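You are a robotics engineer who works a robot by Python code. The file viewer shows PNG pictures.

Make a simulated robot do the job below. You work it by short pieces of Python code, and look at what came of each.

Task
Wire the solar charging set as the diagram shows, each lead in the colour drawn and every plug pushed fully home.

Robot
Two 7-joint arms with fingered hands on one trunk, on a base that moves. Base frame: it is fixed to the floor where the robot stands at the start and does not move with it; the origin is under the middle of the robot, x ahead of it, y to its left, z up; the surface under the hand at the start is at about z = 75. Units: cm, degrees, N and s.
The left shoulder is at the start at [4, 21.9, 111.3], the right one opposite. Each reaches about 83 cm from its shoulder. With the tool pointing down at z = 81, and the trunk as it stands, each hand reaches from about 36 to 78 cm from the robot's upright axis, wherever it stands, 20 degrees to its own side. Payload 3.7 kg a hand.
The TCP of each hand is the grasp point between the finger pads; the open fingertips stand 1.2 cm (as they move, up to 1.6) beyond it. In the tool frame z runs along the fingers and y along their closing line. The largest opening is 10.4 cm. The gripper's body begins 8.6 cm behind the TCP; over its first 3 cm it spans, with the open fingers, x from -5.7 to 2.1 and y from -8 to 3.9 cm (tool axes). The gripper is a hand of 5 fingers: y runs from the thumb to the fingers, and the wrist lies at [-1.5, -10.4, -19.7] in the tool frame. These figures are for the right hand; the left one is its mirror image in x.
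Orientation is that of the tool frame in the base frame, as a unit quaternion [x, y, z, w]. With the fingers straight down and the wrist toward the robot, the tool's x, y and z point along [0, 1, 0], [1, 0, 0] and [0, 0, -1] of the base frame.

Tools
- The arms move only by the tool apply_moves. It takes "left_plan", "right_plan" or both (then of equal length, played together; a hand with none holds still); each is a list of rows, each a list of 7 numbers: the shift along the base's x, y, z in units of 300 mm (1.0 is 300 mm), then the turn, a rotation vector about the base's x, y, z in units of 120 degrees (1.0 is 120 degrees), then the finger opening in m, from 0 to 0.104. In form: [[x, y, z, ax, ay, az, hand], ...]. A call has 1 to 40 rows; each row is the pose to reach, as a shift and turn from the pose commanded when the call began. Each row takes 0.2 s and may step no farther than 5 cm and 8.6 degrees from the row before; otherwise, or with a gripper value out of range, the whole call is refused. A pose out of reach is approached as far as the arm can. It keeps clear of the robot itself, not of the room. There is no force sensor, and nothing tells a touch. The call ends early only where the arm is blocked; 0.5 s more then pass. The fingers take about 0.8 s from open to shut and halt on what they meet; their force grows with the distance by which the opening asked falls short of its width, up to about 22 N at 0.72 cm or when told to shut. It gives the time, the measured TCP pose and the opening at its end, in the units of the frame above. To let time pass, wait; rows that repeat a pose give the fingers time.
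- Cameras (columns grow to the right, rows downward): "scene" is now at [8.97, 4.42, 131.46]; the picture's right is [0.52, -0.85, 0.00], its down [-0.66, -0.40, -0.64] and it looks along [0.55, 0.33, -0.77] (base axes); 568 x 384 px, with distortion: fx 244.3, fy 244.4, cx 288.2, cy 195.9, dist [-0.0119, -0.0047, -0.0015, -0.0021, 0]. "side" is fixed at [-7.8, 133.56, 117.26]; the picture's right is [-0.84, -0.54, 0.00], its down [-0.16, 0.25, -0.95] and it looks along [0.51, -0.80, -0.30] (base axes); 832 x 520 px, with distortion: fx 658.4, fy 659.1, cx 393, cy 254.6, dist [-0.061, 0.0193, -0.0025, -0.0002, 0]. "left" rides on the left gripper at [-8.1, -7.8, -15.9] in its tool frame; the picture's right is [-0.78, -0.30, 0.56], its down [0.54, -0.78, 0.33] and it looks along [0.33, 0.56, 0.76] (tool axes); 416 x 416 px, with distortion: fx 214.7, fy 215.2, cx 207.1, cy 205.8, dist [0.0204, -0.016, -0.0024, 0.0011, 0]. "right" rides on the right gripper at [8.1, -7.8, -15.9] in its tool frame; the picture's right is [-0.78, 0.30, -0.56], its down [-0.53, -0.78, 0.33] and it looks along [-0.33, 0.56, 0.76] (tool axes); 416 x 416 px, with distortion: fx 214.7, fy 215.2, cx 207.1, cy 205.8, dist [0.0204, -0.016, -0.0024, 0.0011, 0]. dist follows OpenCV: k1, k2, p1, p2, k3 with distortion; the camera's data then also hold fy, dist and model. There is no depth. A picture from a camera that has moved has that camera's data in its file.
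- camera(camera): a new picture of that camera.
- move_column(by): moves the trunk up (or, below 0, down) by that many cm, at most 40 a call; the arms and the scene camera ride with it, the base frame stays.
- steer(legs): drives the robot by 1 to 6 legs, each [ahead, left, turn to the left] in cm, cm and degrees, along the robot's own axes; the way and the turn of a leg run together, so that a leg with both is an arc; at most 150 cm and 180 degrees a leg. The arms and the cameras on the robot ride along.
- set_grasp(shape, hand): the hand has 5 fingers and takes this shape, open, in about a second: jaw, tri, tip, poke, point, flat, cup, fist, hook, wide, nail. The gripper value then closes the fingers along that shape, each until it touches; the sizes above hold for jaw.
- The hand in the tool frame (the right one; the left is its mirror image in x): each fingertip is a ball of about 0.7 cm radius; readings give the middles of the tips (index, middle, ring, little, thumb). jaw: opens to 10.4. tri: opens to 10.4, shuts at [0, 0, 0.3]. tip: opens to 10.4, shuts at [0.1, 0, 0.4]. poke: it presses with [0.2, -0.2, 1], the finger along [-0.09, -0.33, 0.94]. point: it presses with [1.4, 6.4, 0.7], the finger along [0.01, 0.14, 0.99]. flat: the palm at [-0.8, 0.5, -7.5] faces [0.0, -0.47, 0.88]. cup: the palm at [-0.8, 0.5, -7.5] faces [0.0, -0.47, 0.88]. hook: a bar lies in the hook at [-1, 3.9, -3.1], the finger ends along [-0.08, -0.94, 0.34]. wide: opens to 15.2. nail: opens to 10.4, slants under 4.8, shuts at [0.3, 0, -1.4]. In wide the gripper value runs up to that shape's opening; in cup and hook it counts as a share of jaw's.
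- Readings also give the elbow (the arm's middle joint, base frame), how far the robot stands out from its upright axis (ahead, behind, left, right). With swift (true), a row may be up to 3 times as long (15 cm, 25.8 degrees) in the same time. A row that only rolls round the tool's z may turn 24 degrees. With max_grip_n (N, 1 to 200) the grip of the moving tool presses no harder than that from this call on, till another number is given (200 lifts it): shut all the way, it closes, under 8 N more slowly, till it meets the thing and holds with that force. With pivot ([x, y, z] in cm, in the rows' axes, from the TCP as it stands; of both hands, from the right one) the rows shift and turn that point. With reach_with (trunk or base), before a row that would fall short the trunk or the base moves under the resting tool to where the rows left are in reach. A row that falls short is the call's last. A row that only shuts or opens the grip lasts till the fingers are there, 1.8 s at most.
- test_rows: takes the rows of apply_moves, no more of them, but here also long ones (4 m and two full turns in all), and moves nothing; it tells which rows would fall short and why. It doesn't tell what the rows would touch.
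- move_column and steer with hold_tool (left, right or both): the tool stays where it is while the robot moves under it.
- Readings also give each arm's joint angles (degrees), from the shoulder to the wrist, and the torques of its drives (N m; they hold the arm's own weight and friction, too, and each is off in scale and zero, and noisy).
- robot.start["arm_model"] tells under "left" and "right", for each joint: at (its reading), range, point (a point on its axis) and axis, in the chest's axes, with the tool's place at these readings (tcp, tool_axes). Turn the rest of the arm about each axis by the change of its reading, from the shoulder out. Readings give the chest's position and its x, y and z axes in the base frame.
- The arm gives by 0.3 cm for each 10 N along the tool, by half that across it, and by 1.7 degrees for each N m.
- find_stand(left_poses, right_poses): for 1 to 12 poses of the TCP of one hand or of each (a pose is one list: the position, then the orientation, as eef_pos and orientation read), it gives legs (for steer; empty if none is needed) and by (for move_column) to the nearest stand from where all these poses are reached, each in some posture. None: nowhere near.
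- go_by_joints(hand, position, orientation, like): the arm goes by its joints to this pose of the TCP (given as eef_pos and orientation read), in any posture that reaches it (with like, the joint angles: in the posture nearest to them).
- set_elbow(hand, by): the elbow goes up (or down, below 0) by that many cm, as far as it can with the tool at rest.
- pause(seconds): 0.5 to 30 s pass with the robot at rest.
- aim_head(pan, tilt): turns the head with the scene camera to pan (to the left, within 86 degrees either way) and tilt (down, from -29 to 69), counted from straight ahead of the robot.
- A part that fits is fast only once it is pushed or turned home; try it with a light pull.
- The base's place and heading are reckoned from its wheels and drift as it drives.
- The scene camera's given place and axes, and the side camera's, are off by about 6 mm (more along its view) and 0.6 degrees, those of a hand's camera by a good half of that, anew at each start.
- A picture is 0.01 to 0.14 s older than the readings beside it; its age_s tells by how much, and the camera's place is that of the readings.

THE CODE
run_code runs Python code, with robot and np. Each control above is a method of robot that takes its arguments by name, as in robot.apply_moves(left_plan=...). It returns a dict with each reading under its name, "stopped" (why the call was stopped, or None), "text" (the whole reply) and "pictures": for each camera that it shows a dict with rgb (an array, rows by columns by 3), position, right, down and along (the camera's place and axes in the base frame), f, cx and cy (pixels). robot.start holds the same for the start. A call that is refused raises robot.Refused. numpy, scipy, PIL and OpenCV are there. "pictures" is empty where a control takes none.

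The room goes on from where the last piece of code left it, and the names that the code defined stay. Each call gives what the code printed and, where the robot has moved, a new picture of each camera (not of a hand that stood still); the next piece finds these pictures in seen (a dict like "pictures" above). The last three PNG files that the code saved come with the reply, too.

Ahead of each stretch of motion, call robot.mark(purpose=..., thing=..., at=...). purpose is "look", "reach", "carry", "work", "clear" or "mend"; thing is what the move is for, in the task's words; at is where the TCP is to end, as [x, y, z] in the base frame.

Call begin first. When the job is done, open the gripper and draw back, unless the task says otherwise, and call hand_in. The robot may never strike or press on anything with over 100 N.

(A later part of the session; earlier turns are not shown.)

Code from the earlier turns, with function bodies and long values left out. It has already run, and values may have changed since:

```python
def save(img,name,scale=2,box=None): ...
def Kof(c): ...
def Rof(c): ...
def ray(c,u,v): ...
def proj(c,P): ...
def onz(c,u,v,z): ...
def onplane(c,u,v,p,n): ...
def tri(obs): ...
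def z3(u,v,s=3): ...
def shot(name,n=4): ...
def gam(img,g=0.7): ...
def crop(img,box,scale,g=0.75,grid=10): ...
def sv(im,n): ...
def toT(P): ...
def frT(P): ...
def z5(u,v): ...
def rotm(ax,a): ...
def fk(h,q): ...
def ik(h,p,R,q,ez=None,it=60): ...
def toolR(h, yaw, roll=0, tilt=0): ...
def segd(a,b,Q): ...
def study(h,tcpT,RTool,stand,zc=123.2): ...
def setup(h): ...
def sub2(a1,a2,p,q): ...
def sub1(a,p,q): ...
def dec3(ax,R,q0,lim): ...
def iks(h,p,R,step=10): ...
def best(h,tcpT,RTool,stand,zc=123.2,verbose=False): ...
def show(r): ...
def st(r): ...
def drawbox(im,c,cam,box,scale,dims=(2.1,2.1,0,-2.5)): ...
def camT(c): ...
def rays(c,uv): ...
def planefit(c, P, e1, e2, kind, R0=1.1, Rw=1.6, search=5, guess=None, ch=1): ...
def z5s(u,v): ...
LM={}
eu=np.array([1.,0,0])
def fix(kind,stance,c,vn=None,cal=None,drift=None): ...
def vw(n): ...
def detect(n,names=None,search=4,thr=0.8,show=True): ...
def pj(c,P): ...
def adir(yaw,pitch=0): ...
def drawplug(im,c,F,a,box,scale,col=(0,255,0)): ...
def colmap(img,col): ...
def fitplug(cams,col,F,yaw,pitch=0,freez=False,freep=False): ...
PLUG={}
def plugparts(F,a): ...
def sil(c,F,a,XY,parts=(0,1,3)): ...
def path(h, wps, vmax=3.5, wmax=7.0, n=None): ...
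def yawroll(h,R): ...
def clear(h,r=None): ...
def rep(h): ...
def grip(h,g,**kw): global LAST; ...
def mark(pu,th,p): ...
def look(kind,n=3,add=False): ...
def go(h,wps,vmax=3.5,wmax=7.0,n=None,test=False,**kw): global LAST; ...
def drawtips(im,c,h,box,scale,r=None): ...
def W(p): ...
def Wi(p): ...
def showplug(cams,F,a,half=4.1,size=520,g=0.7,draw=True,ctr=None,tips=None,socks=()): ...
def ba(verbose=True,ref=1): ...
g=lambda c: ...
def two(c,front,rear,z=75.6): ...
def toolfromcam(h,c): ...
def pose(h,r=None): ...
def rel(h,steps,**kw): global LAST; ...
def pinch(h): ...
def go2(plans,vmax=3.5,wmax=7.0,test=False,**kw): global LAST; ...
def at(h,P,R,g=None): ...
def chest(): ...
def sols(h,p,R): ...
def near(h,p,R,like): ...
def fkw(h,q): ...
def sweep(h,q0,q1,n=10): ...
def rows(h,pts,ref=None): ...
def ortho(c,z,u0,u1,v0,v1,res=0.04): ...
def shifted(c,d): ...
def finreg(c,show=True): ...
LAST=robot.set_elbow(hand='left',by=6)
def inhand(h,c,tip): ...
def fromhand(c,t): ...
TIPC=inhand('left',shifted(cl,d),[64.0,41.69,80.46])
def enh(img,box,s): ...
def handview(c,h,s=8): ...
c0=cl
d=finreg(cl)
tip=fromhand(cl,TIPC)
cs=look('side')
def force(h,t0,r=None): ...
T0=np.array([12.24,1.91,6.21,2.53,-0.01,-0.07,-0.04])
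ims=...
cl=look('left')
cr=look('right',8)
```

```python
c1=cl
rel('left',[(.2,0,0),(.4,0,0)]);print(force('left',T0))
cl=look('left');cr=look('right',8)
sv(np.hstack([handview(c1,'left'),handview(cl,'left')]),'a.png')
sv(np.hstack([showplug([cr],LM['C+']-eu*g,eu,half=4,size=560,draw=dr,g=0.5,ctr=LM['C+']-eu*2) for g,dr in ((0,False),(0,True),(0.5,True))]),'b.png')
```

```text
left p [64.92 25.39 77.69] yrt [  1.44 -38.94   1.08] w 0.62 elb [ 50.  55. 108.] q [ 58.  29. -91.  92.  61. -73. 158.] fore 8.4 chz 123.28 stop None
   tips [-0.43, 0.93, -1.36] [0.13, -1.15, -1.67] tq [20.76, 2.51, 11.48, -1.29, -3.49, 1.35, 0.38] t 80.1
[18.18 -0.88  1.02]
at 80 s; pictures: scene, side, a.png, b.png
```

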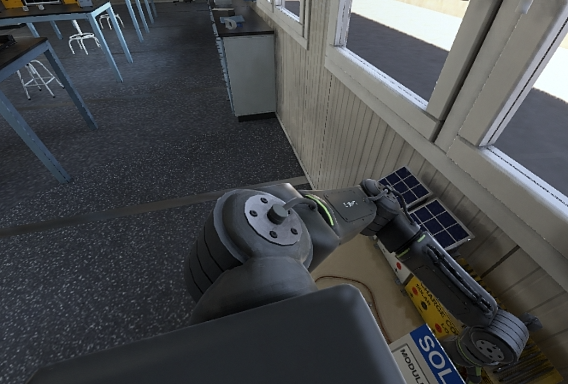

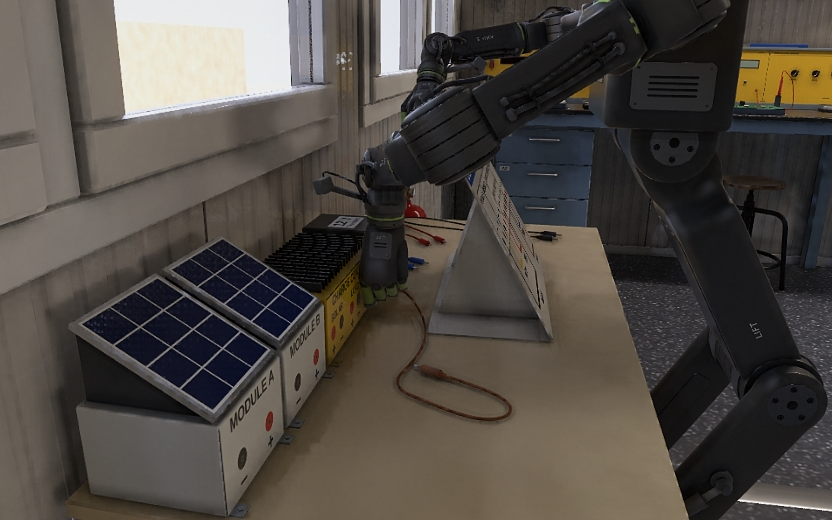

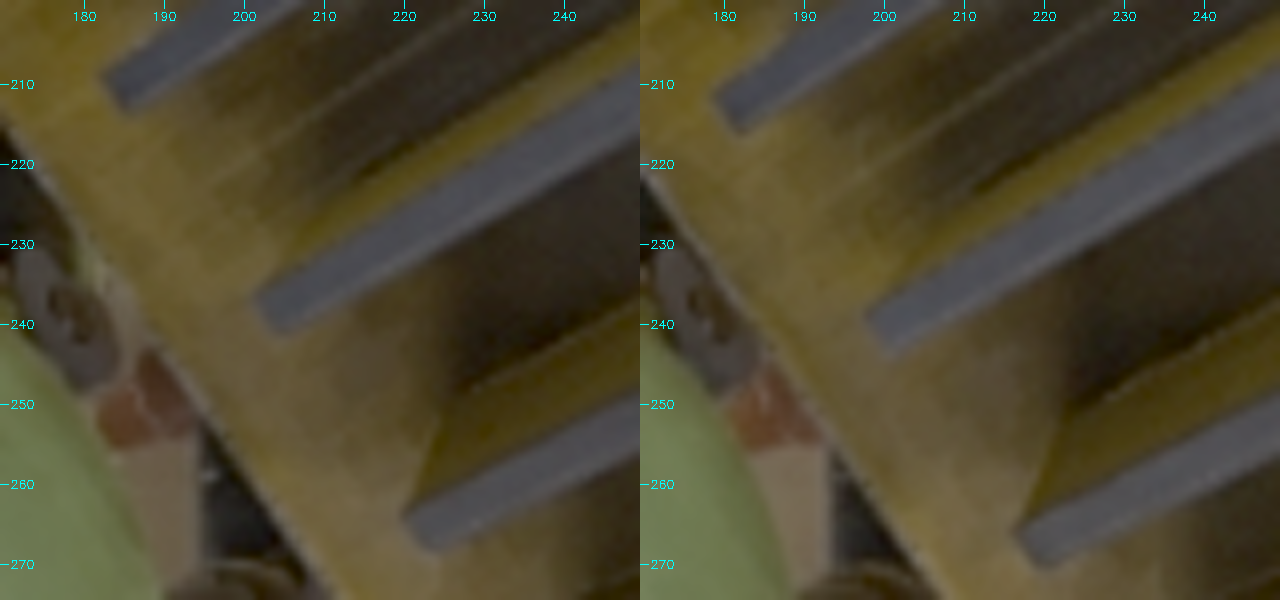

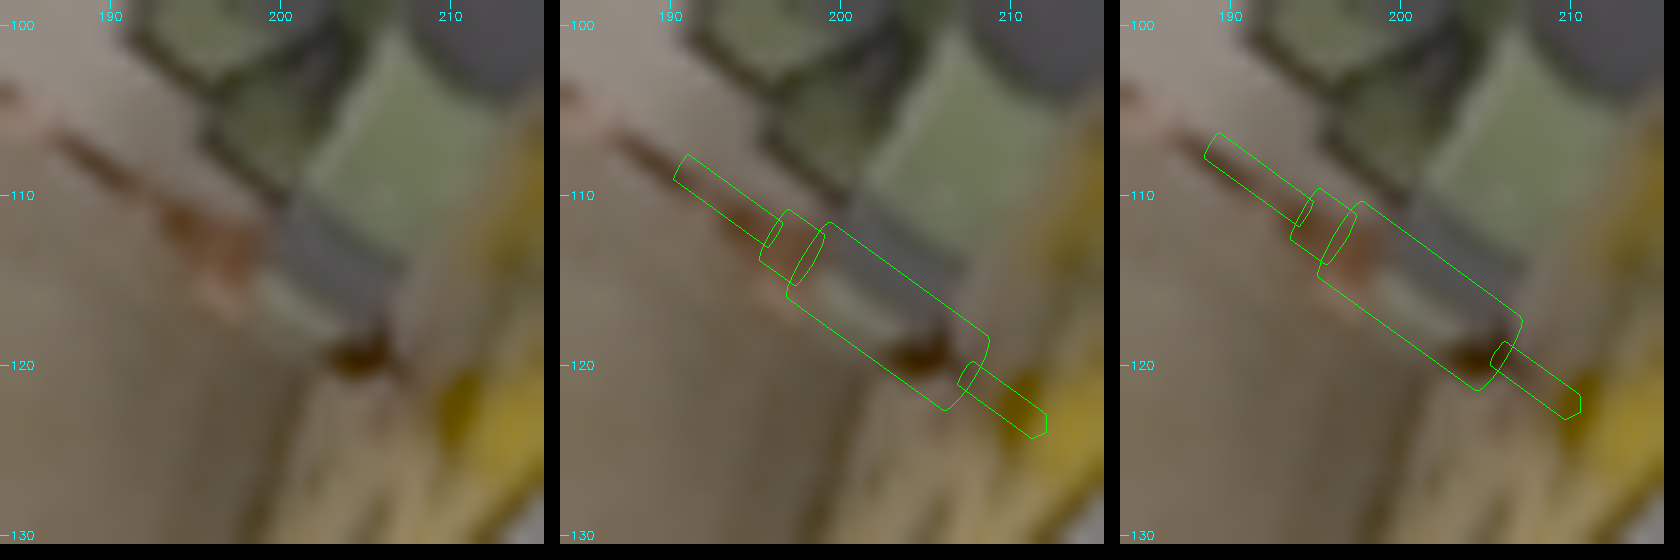

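```python
c1=cl
rel('left',[(-.4,0,0),(-.8,0,0),(-1.1,0,0)],max_grip_n=12);print(force('left',T0))
c2=look('left');cr2=look('right',6)
rel('left',[(-.2,0,0),(-.4,0,0)]);print(force('left',T0))
cl=look('left');cr=look('right',6)
sv(np.hstack([handview(c1,'left',7),handview(c2,'left',7),handview(cl,'left',7)]),'a.png')
sv(np.hstack([showplug([c],LM['C+']-eu*g,eu,half=4,size=560,draw=dr,g=0.5,ctr=LM['C+']-eu*2) for c,g,dr in ((cr2,0,False),(cr,0,False),(cr,0.5,True))]),'b.png')
```

```text
left p [64.75 25.52 77.88] yrt [  1.2  -38.92   1.58] w 0.62 elb [ 50.  55. 108.] q [ 58.  29. -91.  93.  59. -73. 159.] fore 8.2 chz 123.21 stop None
   tips [-0.43, 0.85, -1.42] [0.01, -1.08, -1.64] tq [14.2, 1.82, 6.92, 2.27, -0.61, 0.36, 0.03] t 81.1
[ 3.13 -0.72  0.86]
left p [64.74 25.5  77.87] yrt [  1.2  -38.97   1.8 ] w 0.61 elb [ 50.  55. 108.] q [ 58.  30. -91.  94.  59. -73. 160.] fore 8.1 chz 123.32 stop None
   tips [-0.43, 0.85, -1.42] [-0.18, -1.18, -1.58] tq [11.32, 1.5, 5.23, 3.36, 0.7, -0.29, -0.2] t 81.8
[-3.53  0.12  0.9 ]
at 82 s; pictures: scene, side, a.png, b.png
```

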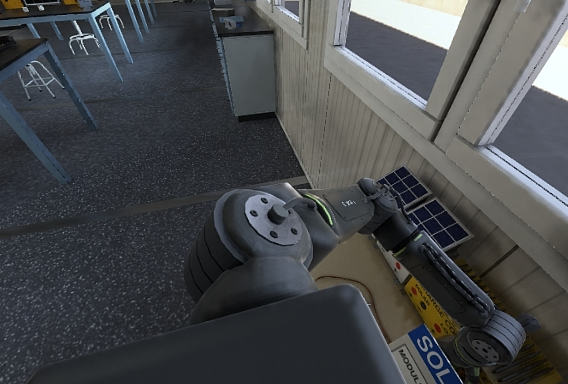

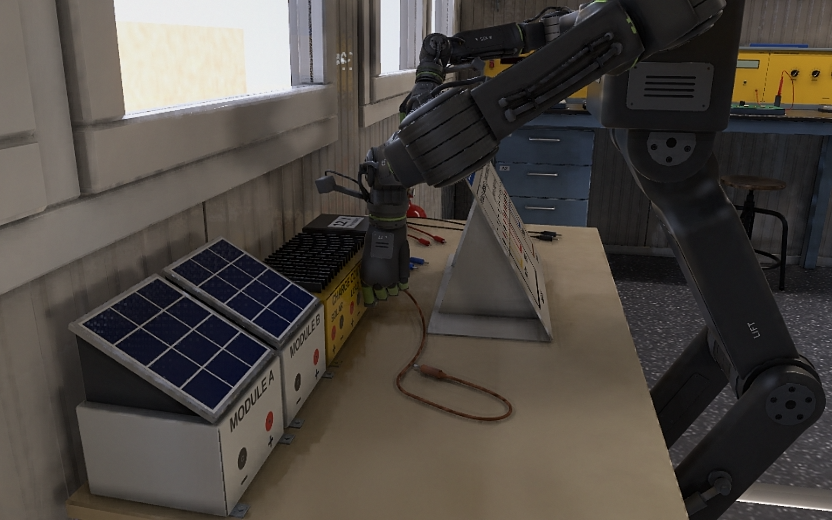

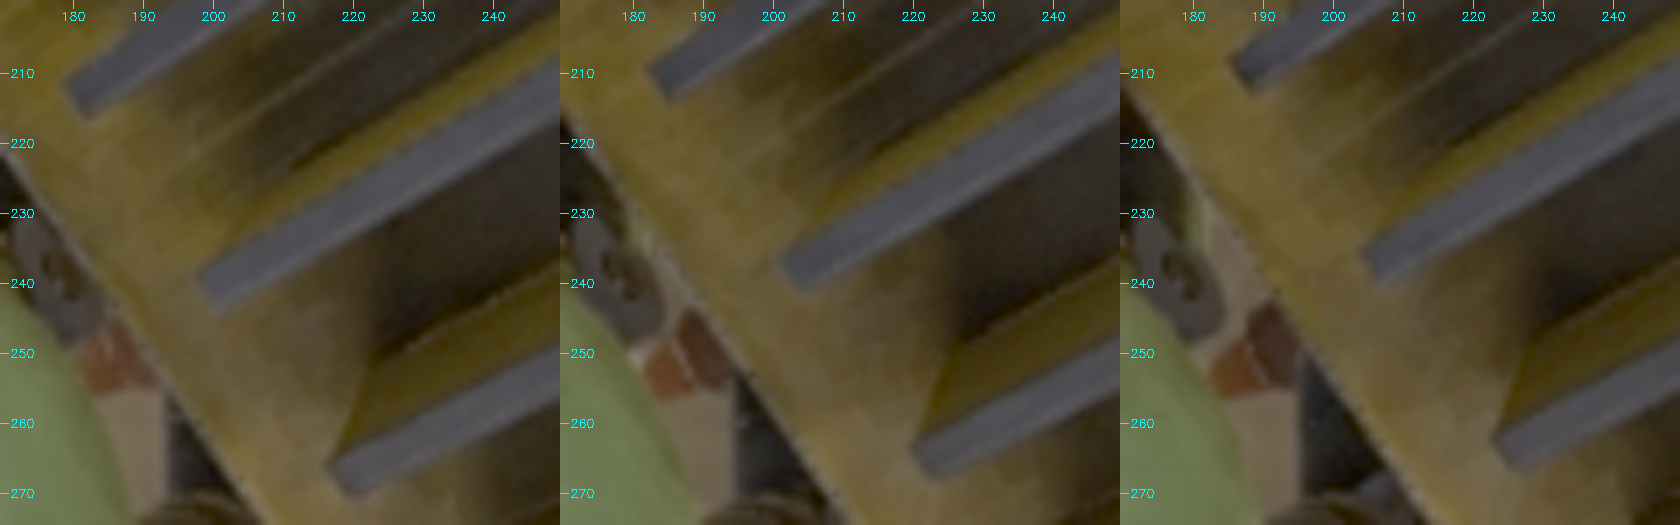

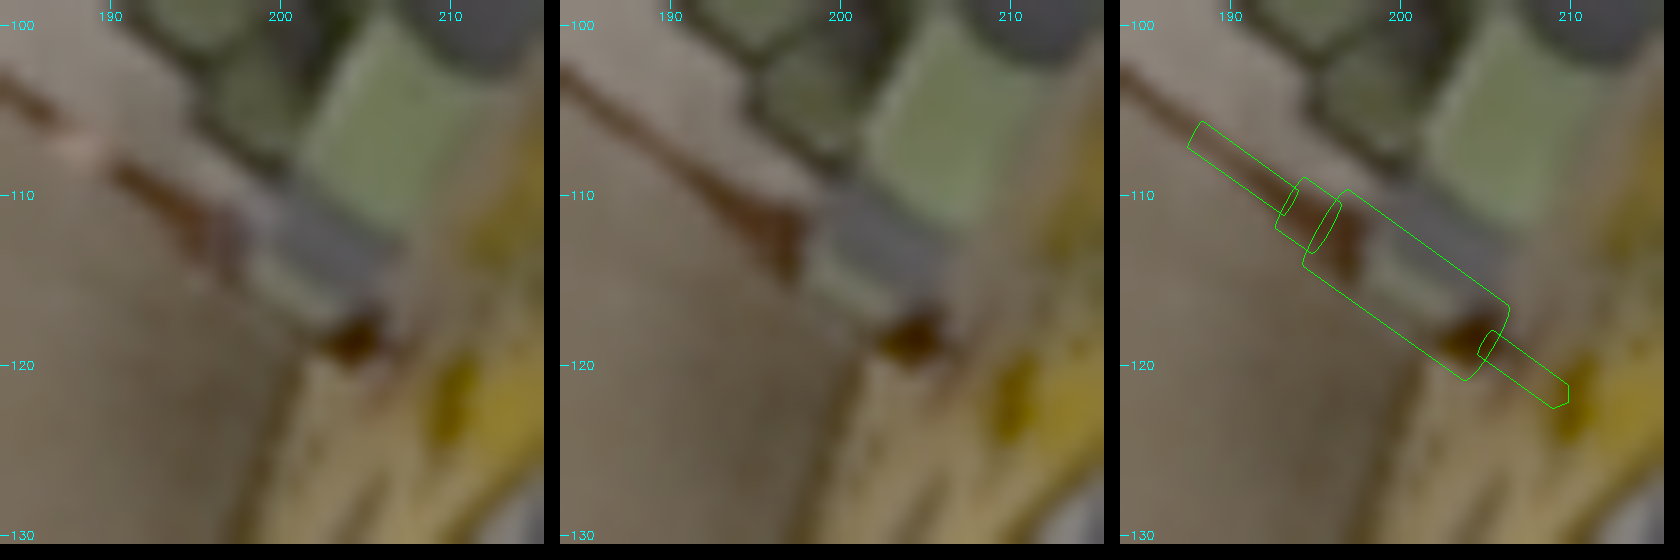

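```python
rel('left',[(.2,0,0,2.0),(.2,0,0,2.0),(-.8,0,0,2.0),(-1.8,0,0,2.0),(-2.4,0,0,2.0)]);print(force('left',T0))
cl=look('left');cl=shifted(cl,finreg(cl));cr=look('right',6);cs=look('side',6)
sv(np.vstack([showplug([cl,cs,cr],LM['C+']-eu*.45,eu,half=3.5,size=540,draw=dr,g=0.55,ctr=LM['C+']-eu*2) for dr in (False,True)]),'a.png')
```

```text
left p [62.   25.5  77.89] yrt [  1.23 -38.89   1.65] w 2.13 elb [ 49.  56. 108.] q [ 57.  31. -93.  99.  57. -74. 164.] fore 6.2 chz 123.34 stop None
   tips [-0.3, 1.89, -1.39] [-0.23, -1.86, -1.57] tq [12.44, 2.14, 6.05, 2.35, 0.12, -0.05, -0.15] t 83.2
[-0.11  0.18 -0.02]
fins 9 of 9 dv -0.324 dz -0.019 rms 0.005
at 83 s; pictures: scene, left, side, a.png
```

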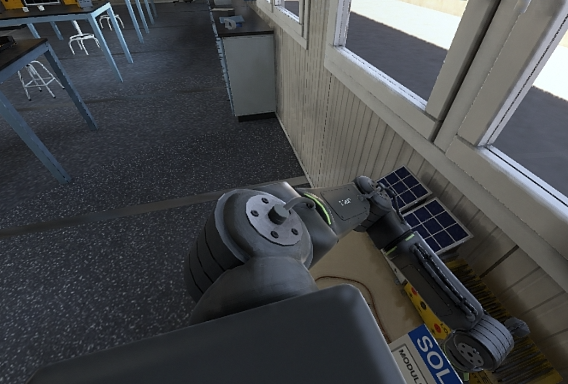

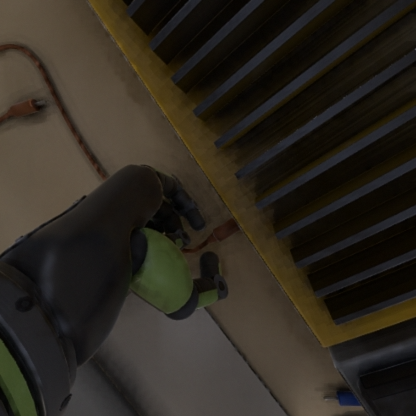

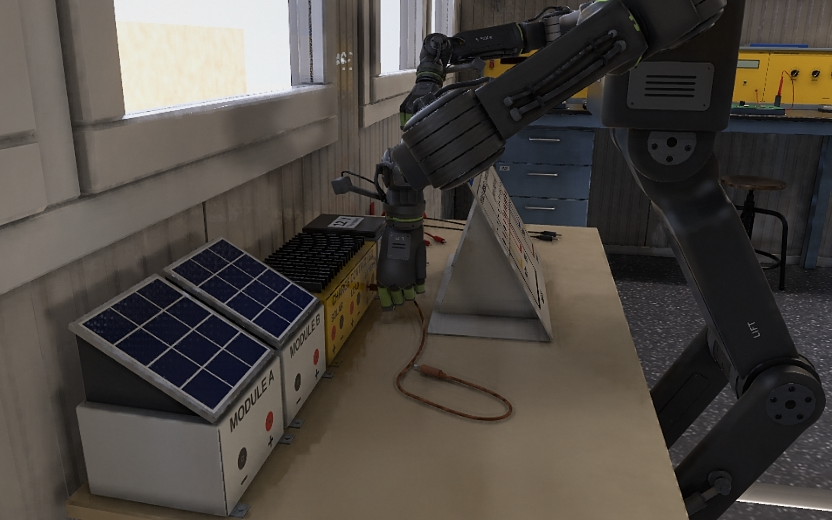

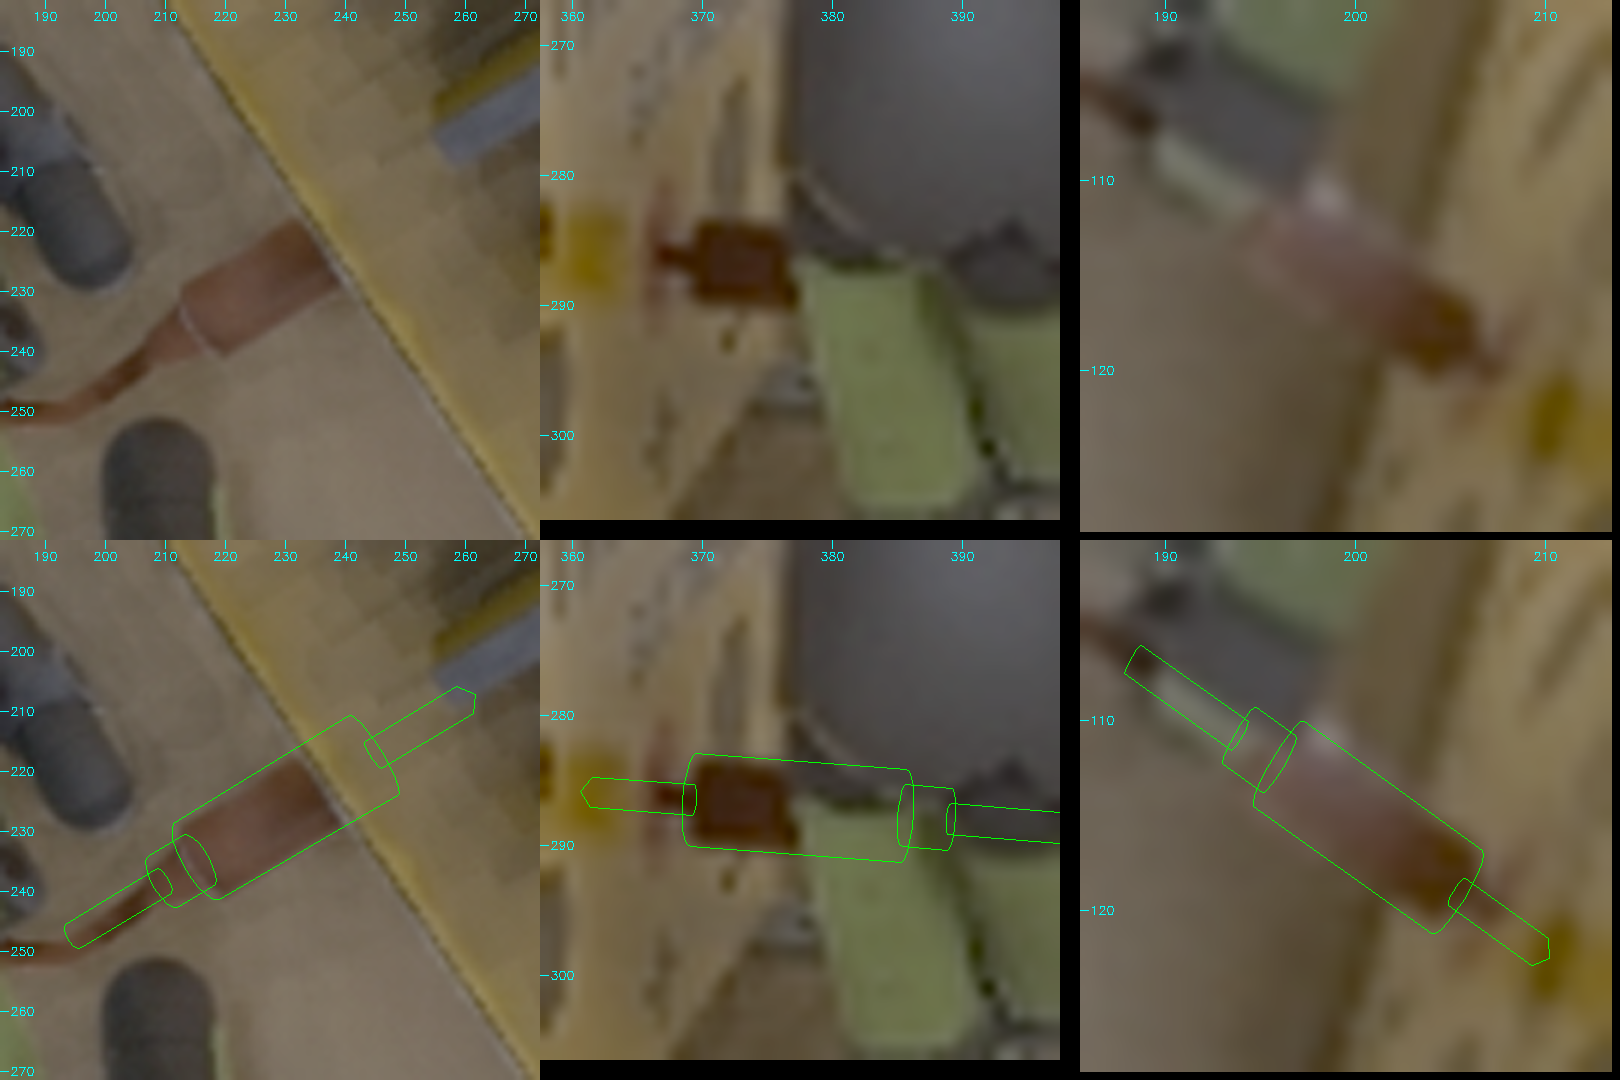

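```python
rel('left',[(.6,-.03,0,2.0)]);rel('left',[(0,0,0,0.0)],max_grip_n=22)
c1=look('left');print(force('left',T0))
rel('left',[(.3,0,0),(.6,0,0),(.9,0,0),(1.2,0,0),(1.5,0,0)]);print(force('left',T0))
cl=look('left');cr=look('right',6);cs=look('side',6)
sv(np.hstack([handview(c1,'left'),handview(cl,'left')]),'a.png')
sv(np.vstack([showplug([cs,cr],LM['C+']-eu*.45,eu,half=3.5,size=540,draw=dr,g=0.55,ctr=LM['C+']-eu*2) for dr in (False,True)]),'b.png')
```

```text
left p [62.69 25.38 77.83] yrt [  1.19 -38.97   1.65] w 2.12 elb [ 50.  56. 108.] q [ 57.  31. -92.  98.  58. -74. 163.] fore 6.8 chz 123.34 stop None
   tips [-0.3, 1.89, -1.39] [-0.23, -1.86, -1.57] tq [12.89, 1.58, 6.06, 2.49, 0.06, -0.05, -0.1] t 83.8
left p [62.56 25.51 77.9 ] yrt [  1.2  -38.95   1.61] w 0.2 elb [ 50.  56. 108.] q [ 57.  31. -92.  98.  58. -74. 163.] fore 6.7 chz 123.34 stop None
   tips [-0.44, 0.54, -1.35] [-0.32, -1.04, -1.62] tq [13.93, 1.41, 6.75, 2.38, -0.53, 0.16, 0.03] t 85.7
[ 2.33 -0.58  1.05]
left p [63.25 25.47 77.77] yrt [  1.17 -38.95   1.17] w 0.03 elb [ 50.  55. 108.] q [ 57.  30. -92.  96.  59. -74. 161.] fore 7.3 chz 123.31 stop None
   tips [-0.38, 0.54, -1.4] [-0.17, -0.98, -1.57] tq [20.23, 1.89, 12.32, -1.4, -3.86, 1.51, 0.41] t 87.0
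[19.78 -2.65 -0.76]
at 87 s; pictures: scene, left, side, a.png, b.png
```

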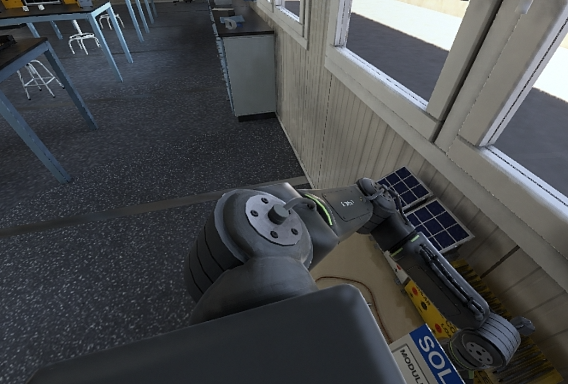

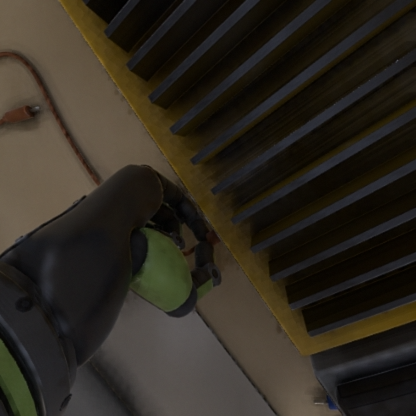

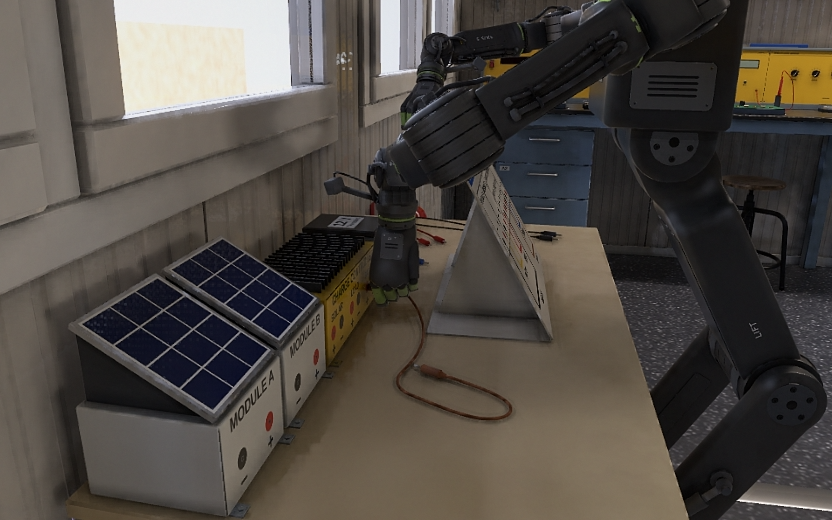

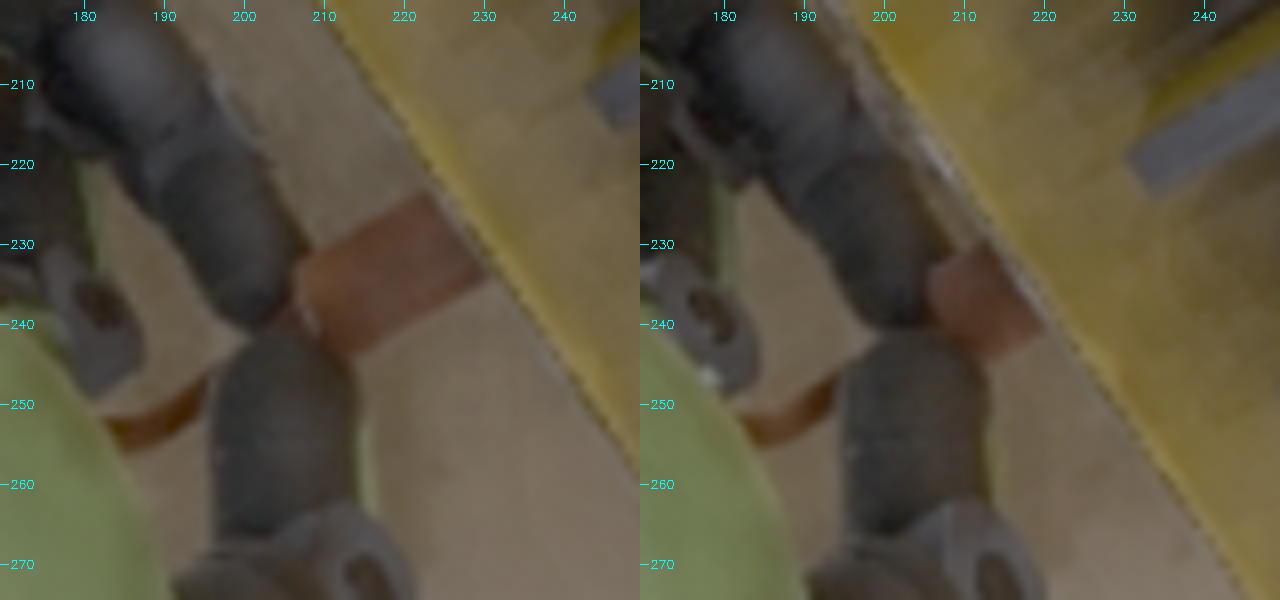

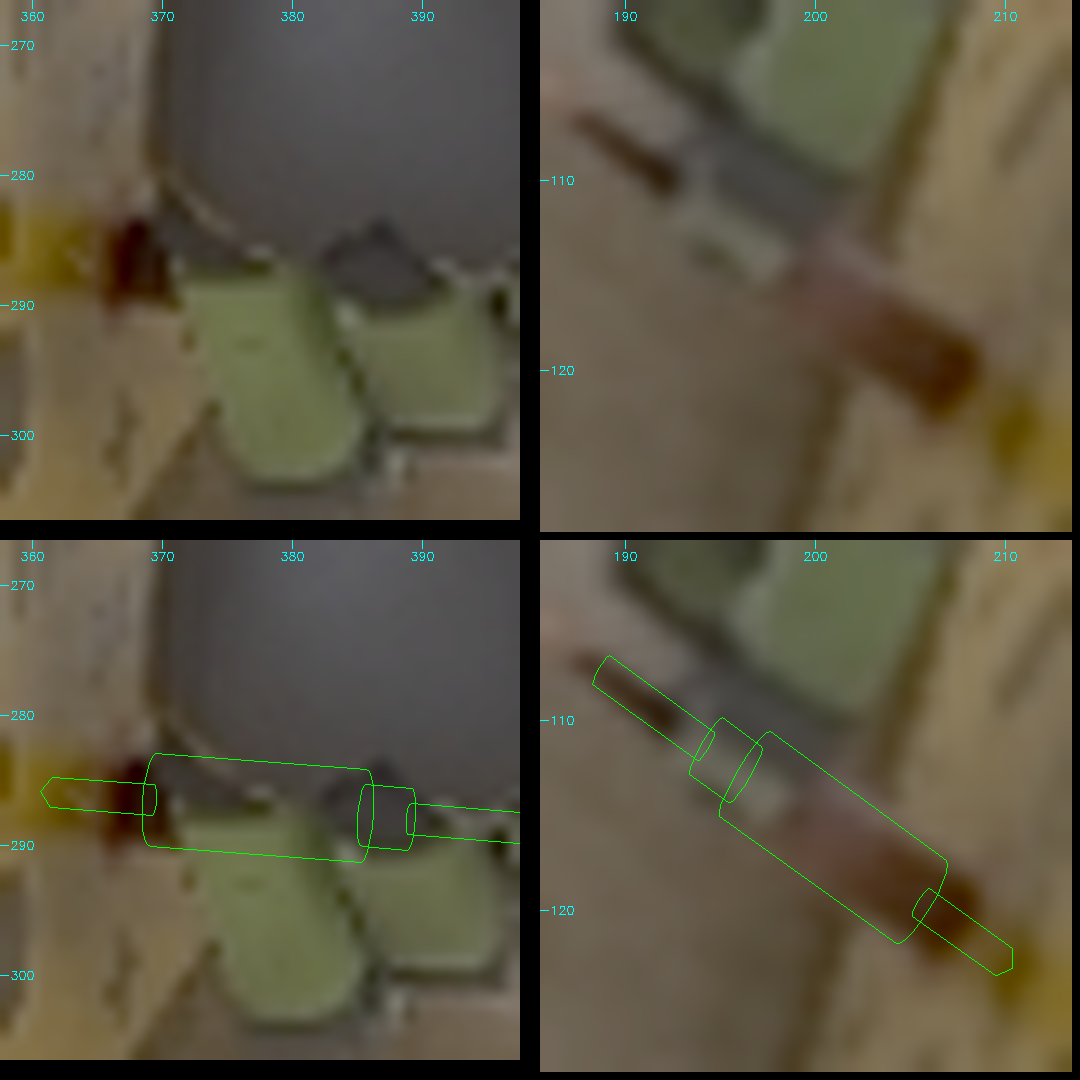

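```python
rel('left',[(.2,0,0),(-.3,0,0),(-.9,0,0),(-1.45,0,0)]);print(force('left',T0))
mark('clear','brown lead',[61,42,82])
rel('left',[(0.1,0,0,2.2),(0.1,0,0,2.2),(-.5,0,0,2.2)],max_grip_n=5)
cl=look('left');cl=shifted(cl,finreg(cl));cr=look('right',6);cs=look('side',6)
sv(np.vstack([showplug([cl,cs,cr],LM['C+'],eu,half=3.5,size=540,draw=dr,g=0.55,ctr=LM['C+']-eu*2) for dr in (False,True)]),'a.png')
```

```text
left p [63.   25.51 77.84] yrt [  1.43 -39.     1.78] w 0.03 elb [ 50.  56. 108.] q [ 57.  31. -92.  98.  57. -74. 162.] fore 7.0 chz 123.33 stop None
   tips [-0.38, 0.54, -1.4] [-0.17, -0.98, -1.57] tq [11.7, 0.6, 5.91, 3.47, 0.56, 0.05, -0.25] t 88.1
[-2.38 -1.39  0.85]
left p [62.27 25.56 77.79] yrt [  1.14 -38.93   1.7 ] w 2.31 elb [ 49.  56. 108.] q [ 56.  31. -92.  99.  57. -74. 163.] fore 6.5 chz 123.28 stop None
   tips [-0.19, 1.92, -1.38] [-0.22, -1.87, -1.49] tq [11.93, 2.21, 5.93, 2.53, 0.09, -0.04, -0.16] t 89.7
fins 9 of 9 dv -0.467 dz 0.069 rms 0.003
at 90 s; pictures: scene, left, side, a.png
```

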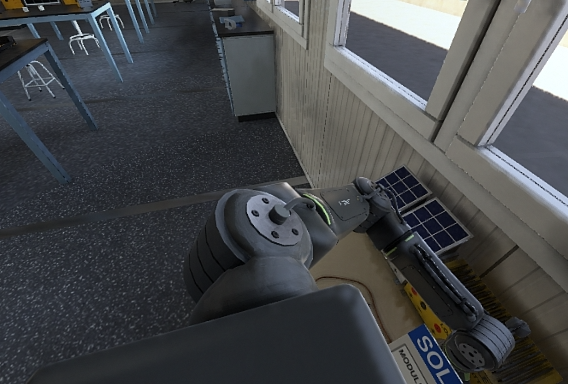

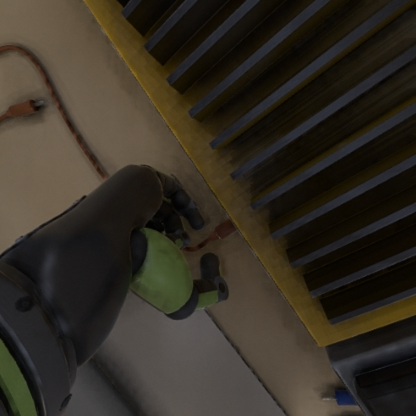

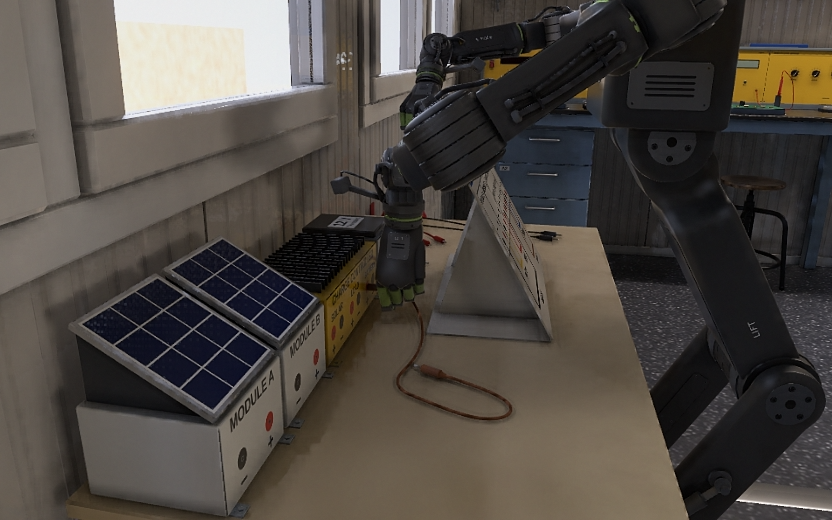

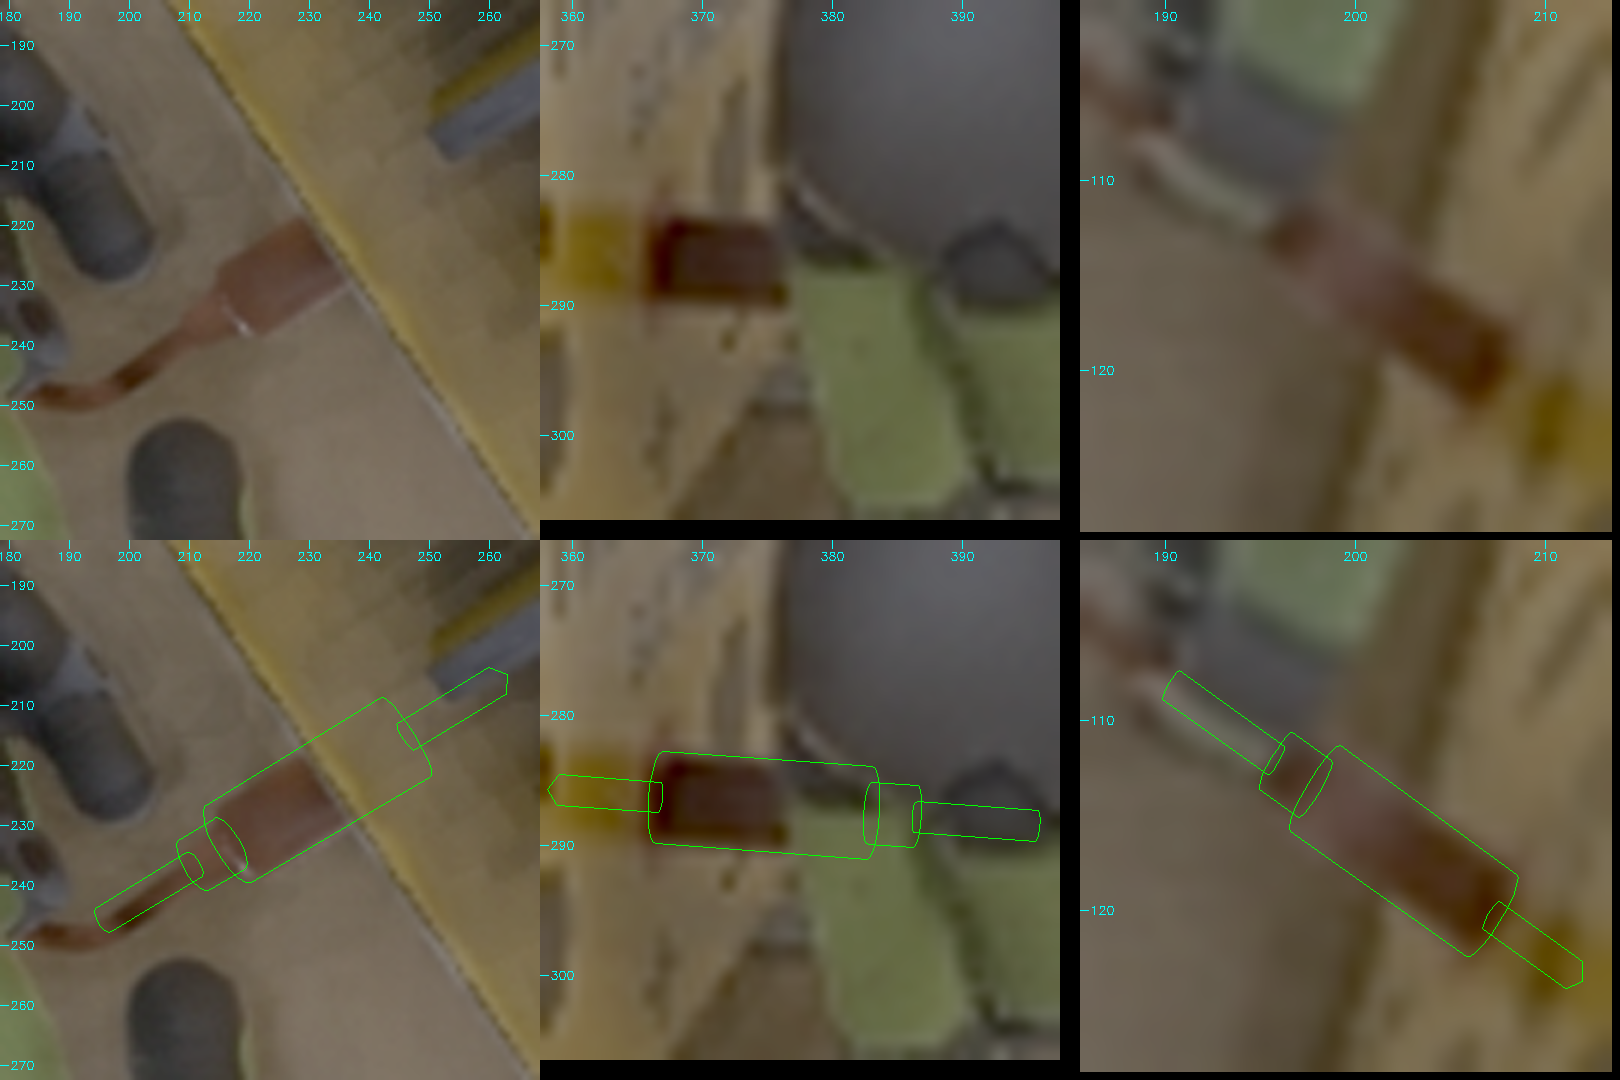

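```python
p,R=pose('left');P=p+R@pinch('left')
go('left',[at('left',P+[0,2.2,2.8],R),at('left',[62,34,86],R),at('left',[60,46,92],toolR('left',-12,-25,2))],vmax=3.0)
cs=look('side');cc=look('scene');cl=look('left')
PLUG['b2']=fitplug([cs],'brown',onz(cs,422,369,75.6),-50);print(PLUG['b2'])
F,yw=PLUG['b2'][:2]
p,R,_=at('left',F-adir(yw)*1.9,toolR('left',yw,0,2))
for q,e,f,m in sorted([s_ for s_ in sols('left',p,R) if s_[0][5]>0],key=lambda s:s[1][2])[::2]: print('    ',q.round(0),e.round(0),round(f,1))
for roll in (-20,-30):
    p,R,_=at('left',LM['T+']+[-4.2,0,0],toolR('left',0,roll,2));print(roll)
    for q,e,f,m in sorted([s_ for s_ in sols('left',p,R) if s_[0][5]>0 and s_[0][0]>0 and s_[2]>4.5 and s_[0][2]<0],key=lambda s:s[1][2])[::2]: print('    ',q.round(0),e.round(0),round(f,1))
sv(showplug([cl,cs,cc],F,adir(yw),half=8,size=540),'a.png')
```

```text
left p [59.54 45.29 90.95] yrt [-11.24 -24.87   1.83] w 2.31 elb [ 41.  69. 118.] q [ 72.  63. -90. 123.  65. -89. 140.] fore 16.7 chz 122.89 stop None
(array([53.81, 47.26, 75.6 ]), np.float64(-23.755784390264335), 0, np.float64(0.9401848866903006))
     [ -21.    2.   -5.  117.  146.   82. -108.] [16. 42. 93.] 5.5
     [ -21.    6.   -8.  117.  148.   85. -104.] [17. 44. 93.] 5.5
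     [ -20.   10.  -11.  117.  150.   87. -100.] [17. 46. 93.] 5.5
     [-19.  14. -14. 117. 152.  89. -96.] [18. 48. 93.] 5.5
     [-18.  18. -17. 117. 154.  91. -92.] [18. 50. 94.] 5.5
     [-17.  22. -20. 117. 157.  93. -88.] [19. 52. 94.] 5.5
     [-15.  26. -24. 117. 159.  95. -84.] [20. 54. 95.] 5.5
     [  46.   51. -105.  117. -162.   96.  -27.] [ 41.  65. 108.] 5.5
     [  58.   48. -120.  117. -156.   93.  -19.] [ 44.  64. 110.] 5.5
     [  68.   43. -132.  117. -152.   89.  -11.] [ 48.  62. 113.] 5.4
     [  75.   37. -143.  117. -147.   84.   -3.] [ 51.  59. 115.] 5.4
-20
     [  61.  -12.  -98.   61. -120.   92.  -10.] [ 53.  32. 108.] 4.9
     [  66.  -13. -106.   61. -112.   87.   -8.] [ 54.  32. 110.] 6.0
     [  70.  -15. -113.   61. -103.   82.   -7.] [ 54.  31. 112.] 6.6
     [  75.  -17. -121.   61.  -95.   77.   -6.] [ 55.  30. 114.] 6.9
     [  79.  -20. -128.   61.  -86.   72.   -6.] [ 55.  29. 116.] 7.1
-30
     [  59.   -5.  -95.   70. -121.   85.   -9.] [ 53.  36. 107.] 4.9
     [  65.   -6. -103.   70. -114.   80.   -7.] [ 54.  36. 109.] 6.3
     [  70.   -7. -110.   70. -106.   74.   -5.] [ 55.  35. 112.] 7.1
     [  75.  -10. -118.   70.  -99.   68.   -3.] [ 56.  34. 114.] 7.4
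     [  80.  -12. -125.   70.  -91.   62.   -3.] [ 56.  33. 117.] 7.6
     [  85.  -16. -133.   70.  -83.   56.   -3.] [ 56.  31. 119.] 7.6
     [  89.  -20. -140.   70.  -74.   50.   -5.] [ 55.  29. 121.] 7.6
at 92 s; pictures: scene, left, side, a.png
```

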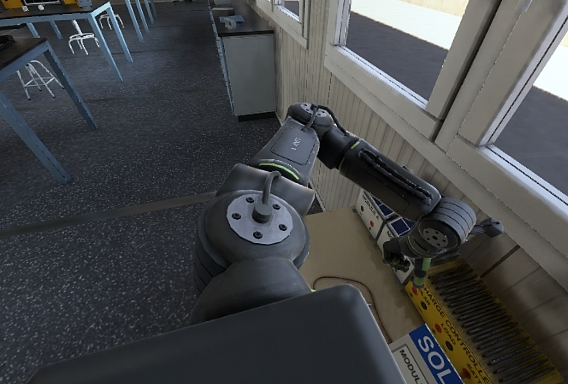

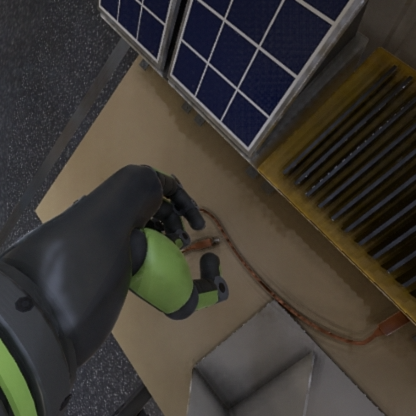

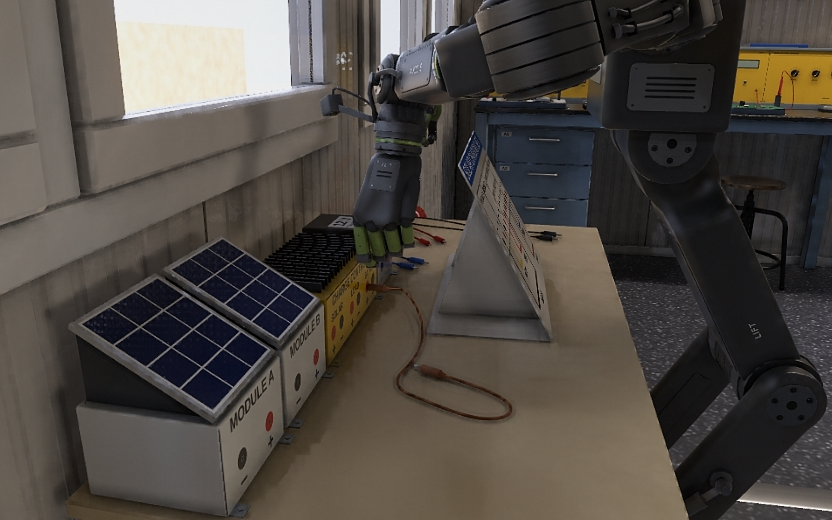

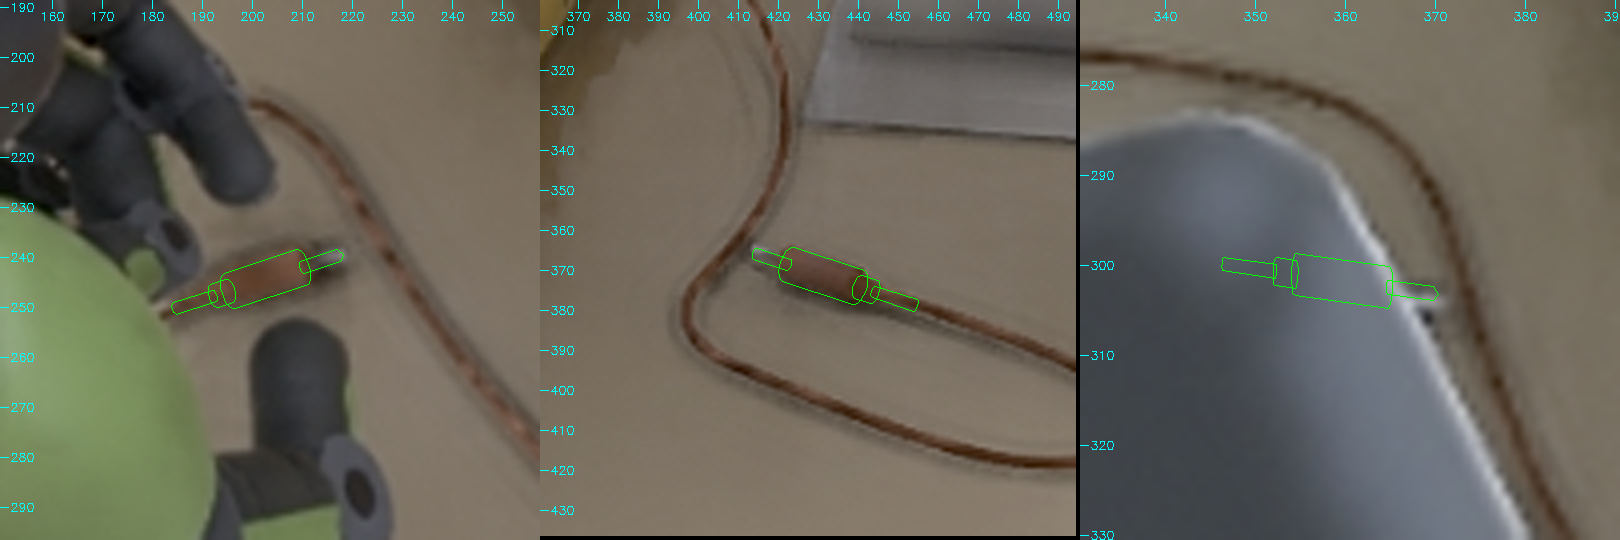

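```python
F,yw=np.array([53.85,47.25,75.6]),-24.
RP=toolR('left',-29,-2,2)
pH,RH,_=at('left',F-adir(yw)*2.0+[1,2.5,11],RP)
for q,e,f,m in sorted([s_ for s_ in sols('left',pH,RH) if s_[0][5]>0 and s_[0][4]<0],key=lambda s:s[1][2])[::2]: print('    ',q.round(0),e.round(0),round(f,1))
s=near('left',pH,RH,[75,60,-115,130,-140,100,-25]);sweep('left',LAST['left_joint angles'],s[0],12)
```

```text
[  17.   63.  -54.  135. -163.  105.  -58.] [ 32.  68. 108.] 11.0
     [  36.   67.  -76.  135. -158.  102.  -49.] [ 35.  69. 112.] 11.0
     [  58.   67. -101.  135. -154.   98.  -40.] [ 38.  69. 115.] 11.0
     [  78.   63. -124.  135. -150.   93.  -32.] [ 41.  69. 119.] 11.0
     [  91.   57. -140.  135. -147.   88.  -24.] [ 44.  67. 122.] 11.0
0.0 tcp [60. 45. 91.] yrt [-11. -25.   2.] cam [ 67.  43. 109.] wrist [ 57.  44. 113.] elb [ 41.  68. 118.] fore 16.4
0.1 tcp [65. 42. 92.] yrt [-35. -18.  18.] cam [ 66.  39. 111.] wrist [ 56.  44. 112.] elb [ 41.  68. 118.] fore 15.3
0.2 tcp [69. 39. 94.] yrt [-67.  -0.  25.] cam [ 62.  35. 112.] wrist [ 56.  44. 111.] elb [ 41.  68. 118.] fore 14.3
0.2 tcp [70. 35. 97.] yrt [-101.   20.   17.] cam [ 57.  33. 111.] wrist [ 55.  44. 111.] elb [ 41.  68. 118.] fore 13.4
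0.3 tcp [68. 30. 99.] yrt [-128.   32.   -1.] cam [ 51.  33. 108.] wrist [ 54.  43. 110.] elb [ 41.  68. 118.] fore 12.6
0.4 tcp [65. 27. 99.] yrt [-153.   35.  -26.] cam [ 48.  36. 103.] wrist [ 53.  43. 109.] elb [ 41.  68. 118.] fore 11.9
0.5 tcp [60. 25. 98.] yrt [175.  24. -49.] cam [47. 40. 99.] wrist [ 52.  43. 108.] elb [ 41.  68. 118.] fore 11.3
0.6 tcp [55. 25. 95.] yrt [118. -14. -59.] cam [49. 43. 97.] wrist [ 51.  43. 108.] elb [ 41.  68. 118.] fore 10.8
0.7 tcp [50. 27. 91.] yrt [ 66. -46. -47.] cam [52. 46. 97.] wrist [ 50.  43. 107.] elb [ 41.  69. 118.] fore 10.5
0.8 tcp [48. 32. 87.] yrt [ 36. -50. -26.] cam [55. 46. 98.] wrist [ 49.  43. 107.] elb [ 41.  69. 119.] fore 10.4
0.8 tcp [48. 38. 84.] yrt [ 12. -41.  -9.] cam [ 57.  44. 100.] wrist [ 48.  43. 106.] elb [ 41.  69. 119.] fore 10.4
0.9 tcp [49. 44. 83.] yrt [-10. -24.   2.] cam [ 57.  42. 101.] wrist [ 47.  43. 106.] elb [ 41.  69. 119.] fore 10.6
1.0 tcp [53. 51. 85.] yrt [-29.  -2.   2.] cam [ 56.  41. 102.] wrist [ 46.  43. 105.] elb [ 41.  69. 119.] fore 11.0
at 92 s; pictures: none, as the robot has not moved
```

```python
mark('reach','brown lead',F-adir(yw)*2.0+[0,0,-1.4])
go('left',[([57,64,104],toolR('left',-25,-15,2))],vmax=4)
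pE,RE=np.array([55,64,100.]),toolR('left',-29,-8,2)
s=near('left',pE,RE,[75,80,-90,125,-120,100,-45]);print(s);sweep('left',LAST['left_joint angles'],s[0],8)
```

```text
left p [ 57.01  63.99 103.73] yrt [-24.22 -15.07   1.72] w 2.31 elb [ 26.  73. 124.] q [ 83.  92. -78. 122.  71. -94.  94.] fore 35.5 chz 123.11 stop None
(array([  89.44,   97.1 ,  -94.73,  130.65, -122.4 ,   86.9 ,  -83.1 ]), array([ 23.89,  72.75, 123.12]), np.float64(31.116473387133137), np.float64(13.351939039714892))
0.0 tcp [ 57.  64. 104.] yrt [-24. -15.   2.] cam [ 63.  58. 122.] wrist [ 53.  60. 126.] elb [ 27.  73. 124.] fore 35.5
0.1 tcp [ 66.  66. 108.] yrt [-56.  13.   2.] cam [ 61.  54. 122.] wrist [ 53.  60. 125.] elb [ 26.  73. 124.] fore 34.9
0.2 tcp [ 72.  65. 115.] yrt [-81.  37. -24.] cam [ 58.  52. 119.] wrist [ 52.  60. 124.] elb [ 26.  73. 124.] fore 34.3
0.4 tcp [ 74.  60. 122.] yrt [-91.  57. -64.] cam [ 56.  55. 115.] wrist [ 52.  60. 124.] elb [ 26.  73. 123.] fore 33.8
0.5 tcp [ 73.  52. 124.] yrt [  59. -130.  -69.] cam [ 57.  60. 114.] wrist [ 51.  59. 123.] elb [ 25.  73. 123.] fore 33.2
0.6 tcp [ 68.  46. 119.] yrt [  53. -110.  -25.] cam [ 59.  63. 118.] wrist [ 51.  59. 123.] elb [ 25.  73. 123.] fore 32.7
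0.8 tcp [ 64.  45. 110.] yrt [ 32. -84.  11.] cam [ 61.  61. 121.] wrist [ 50.  59. 122.] elb [ 25.  73. 123.] fore 32.1
0.9 tcp [ 59.  52. 102.] yrt [ -4. -43.  22.] cam [ 60.  57. 121.] wrist [ 50.  59. 121.] elb [ 24.  73. 123.] fore 31.6
1.0 tcp [ 55.  64. 100.] yrt [-29.  -8.   2.] cam [ 59.  56. 117.] wrist [ 49.  58. 121.] elb [ 24.  73. 123.] fore 31.1
at 95 s; pictures: scene, left, side
```

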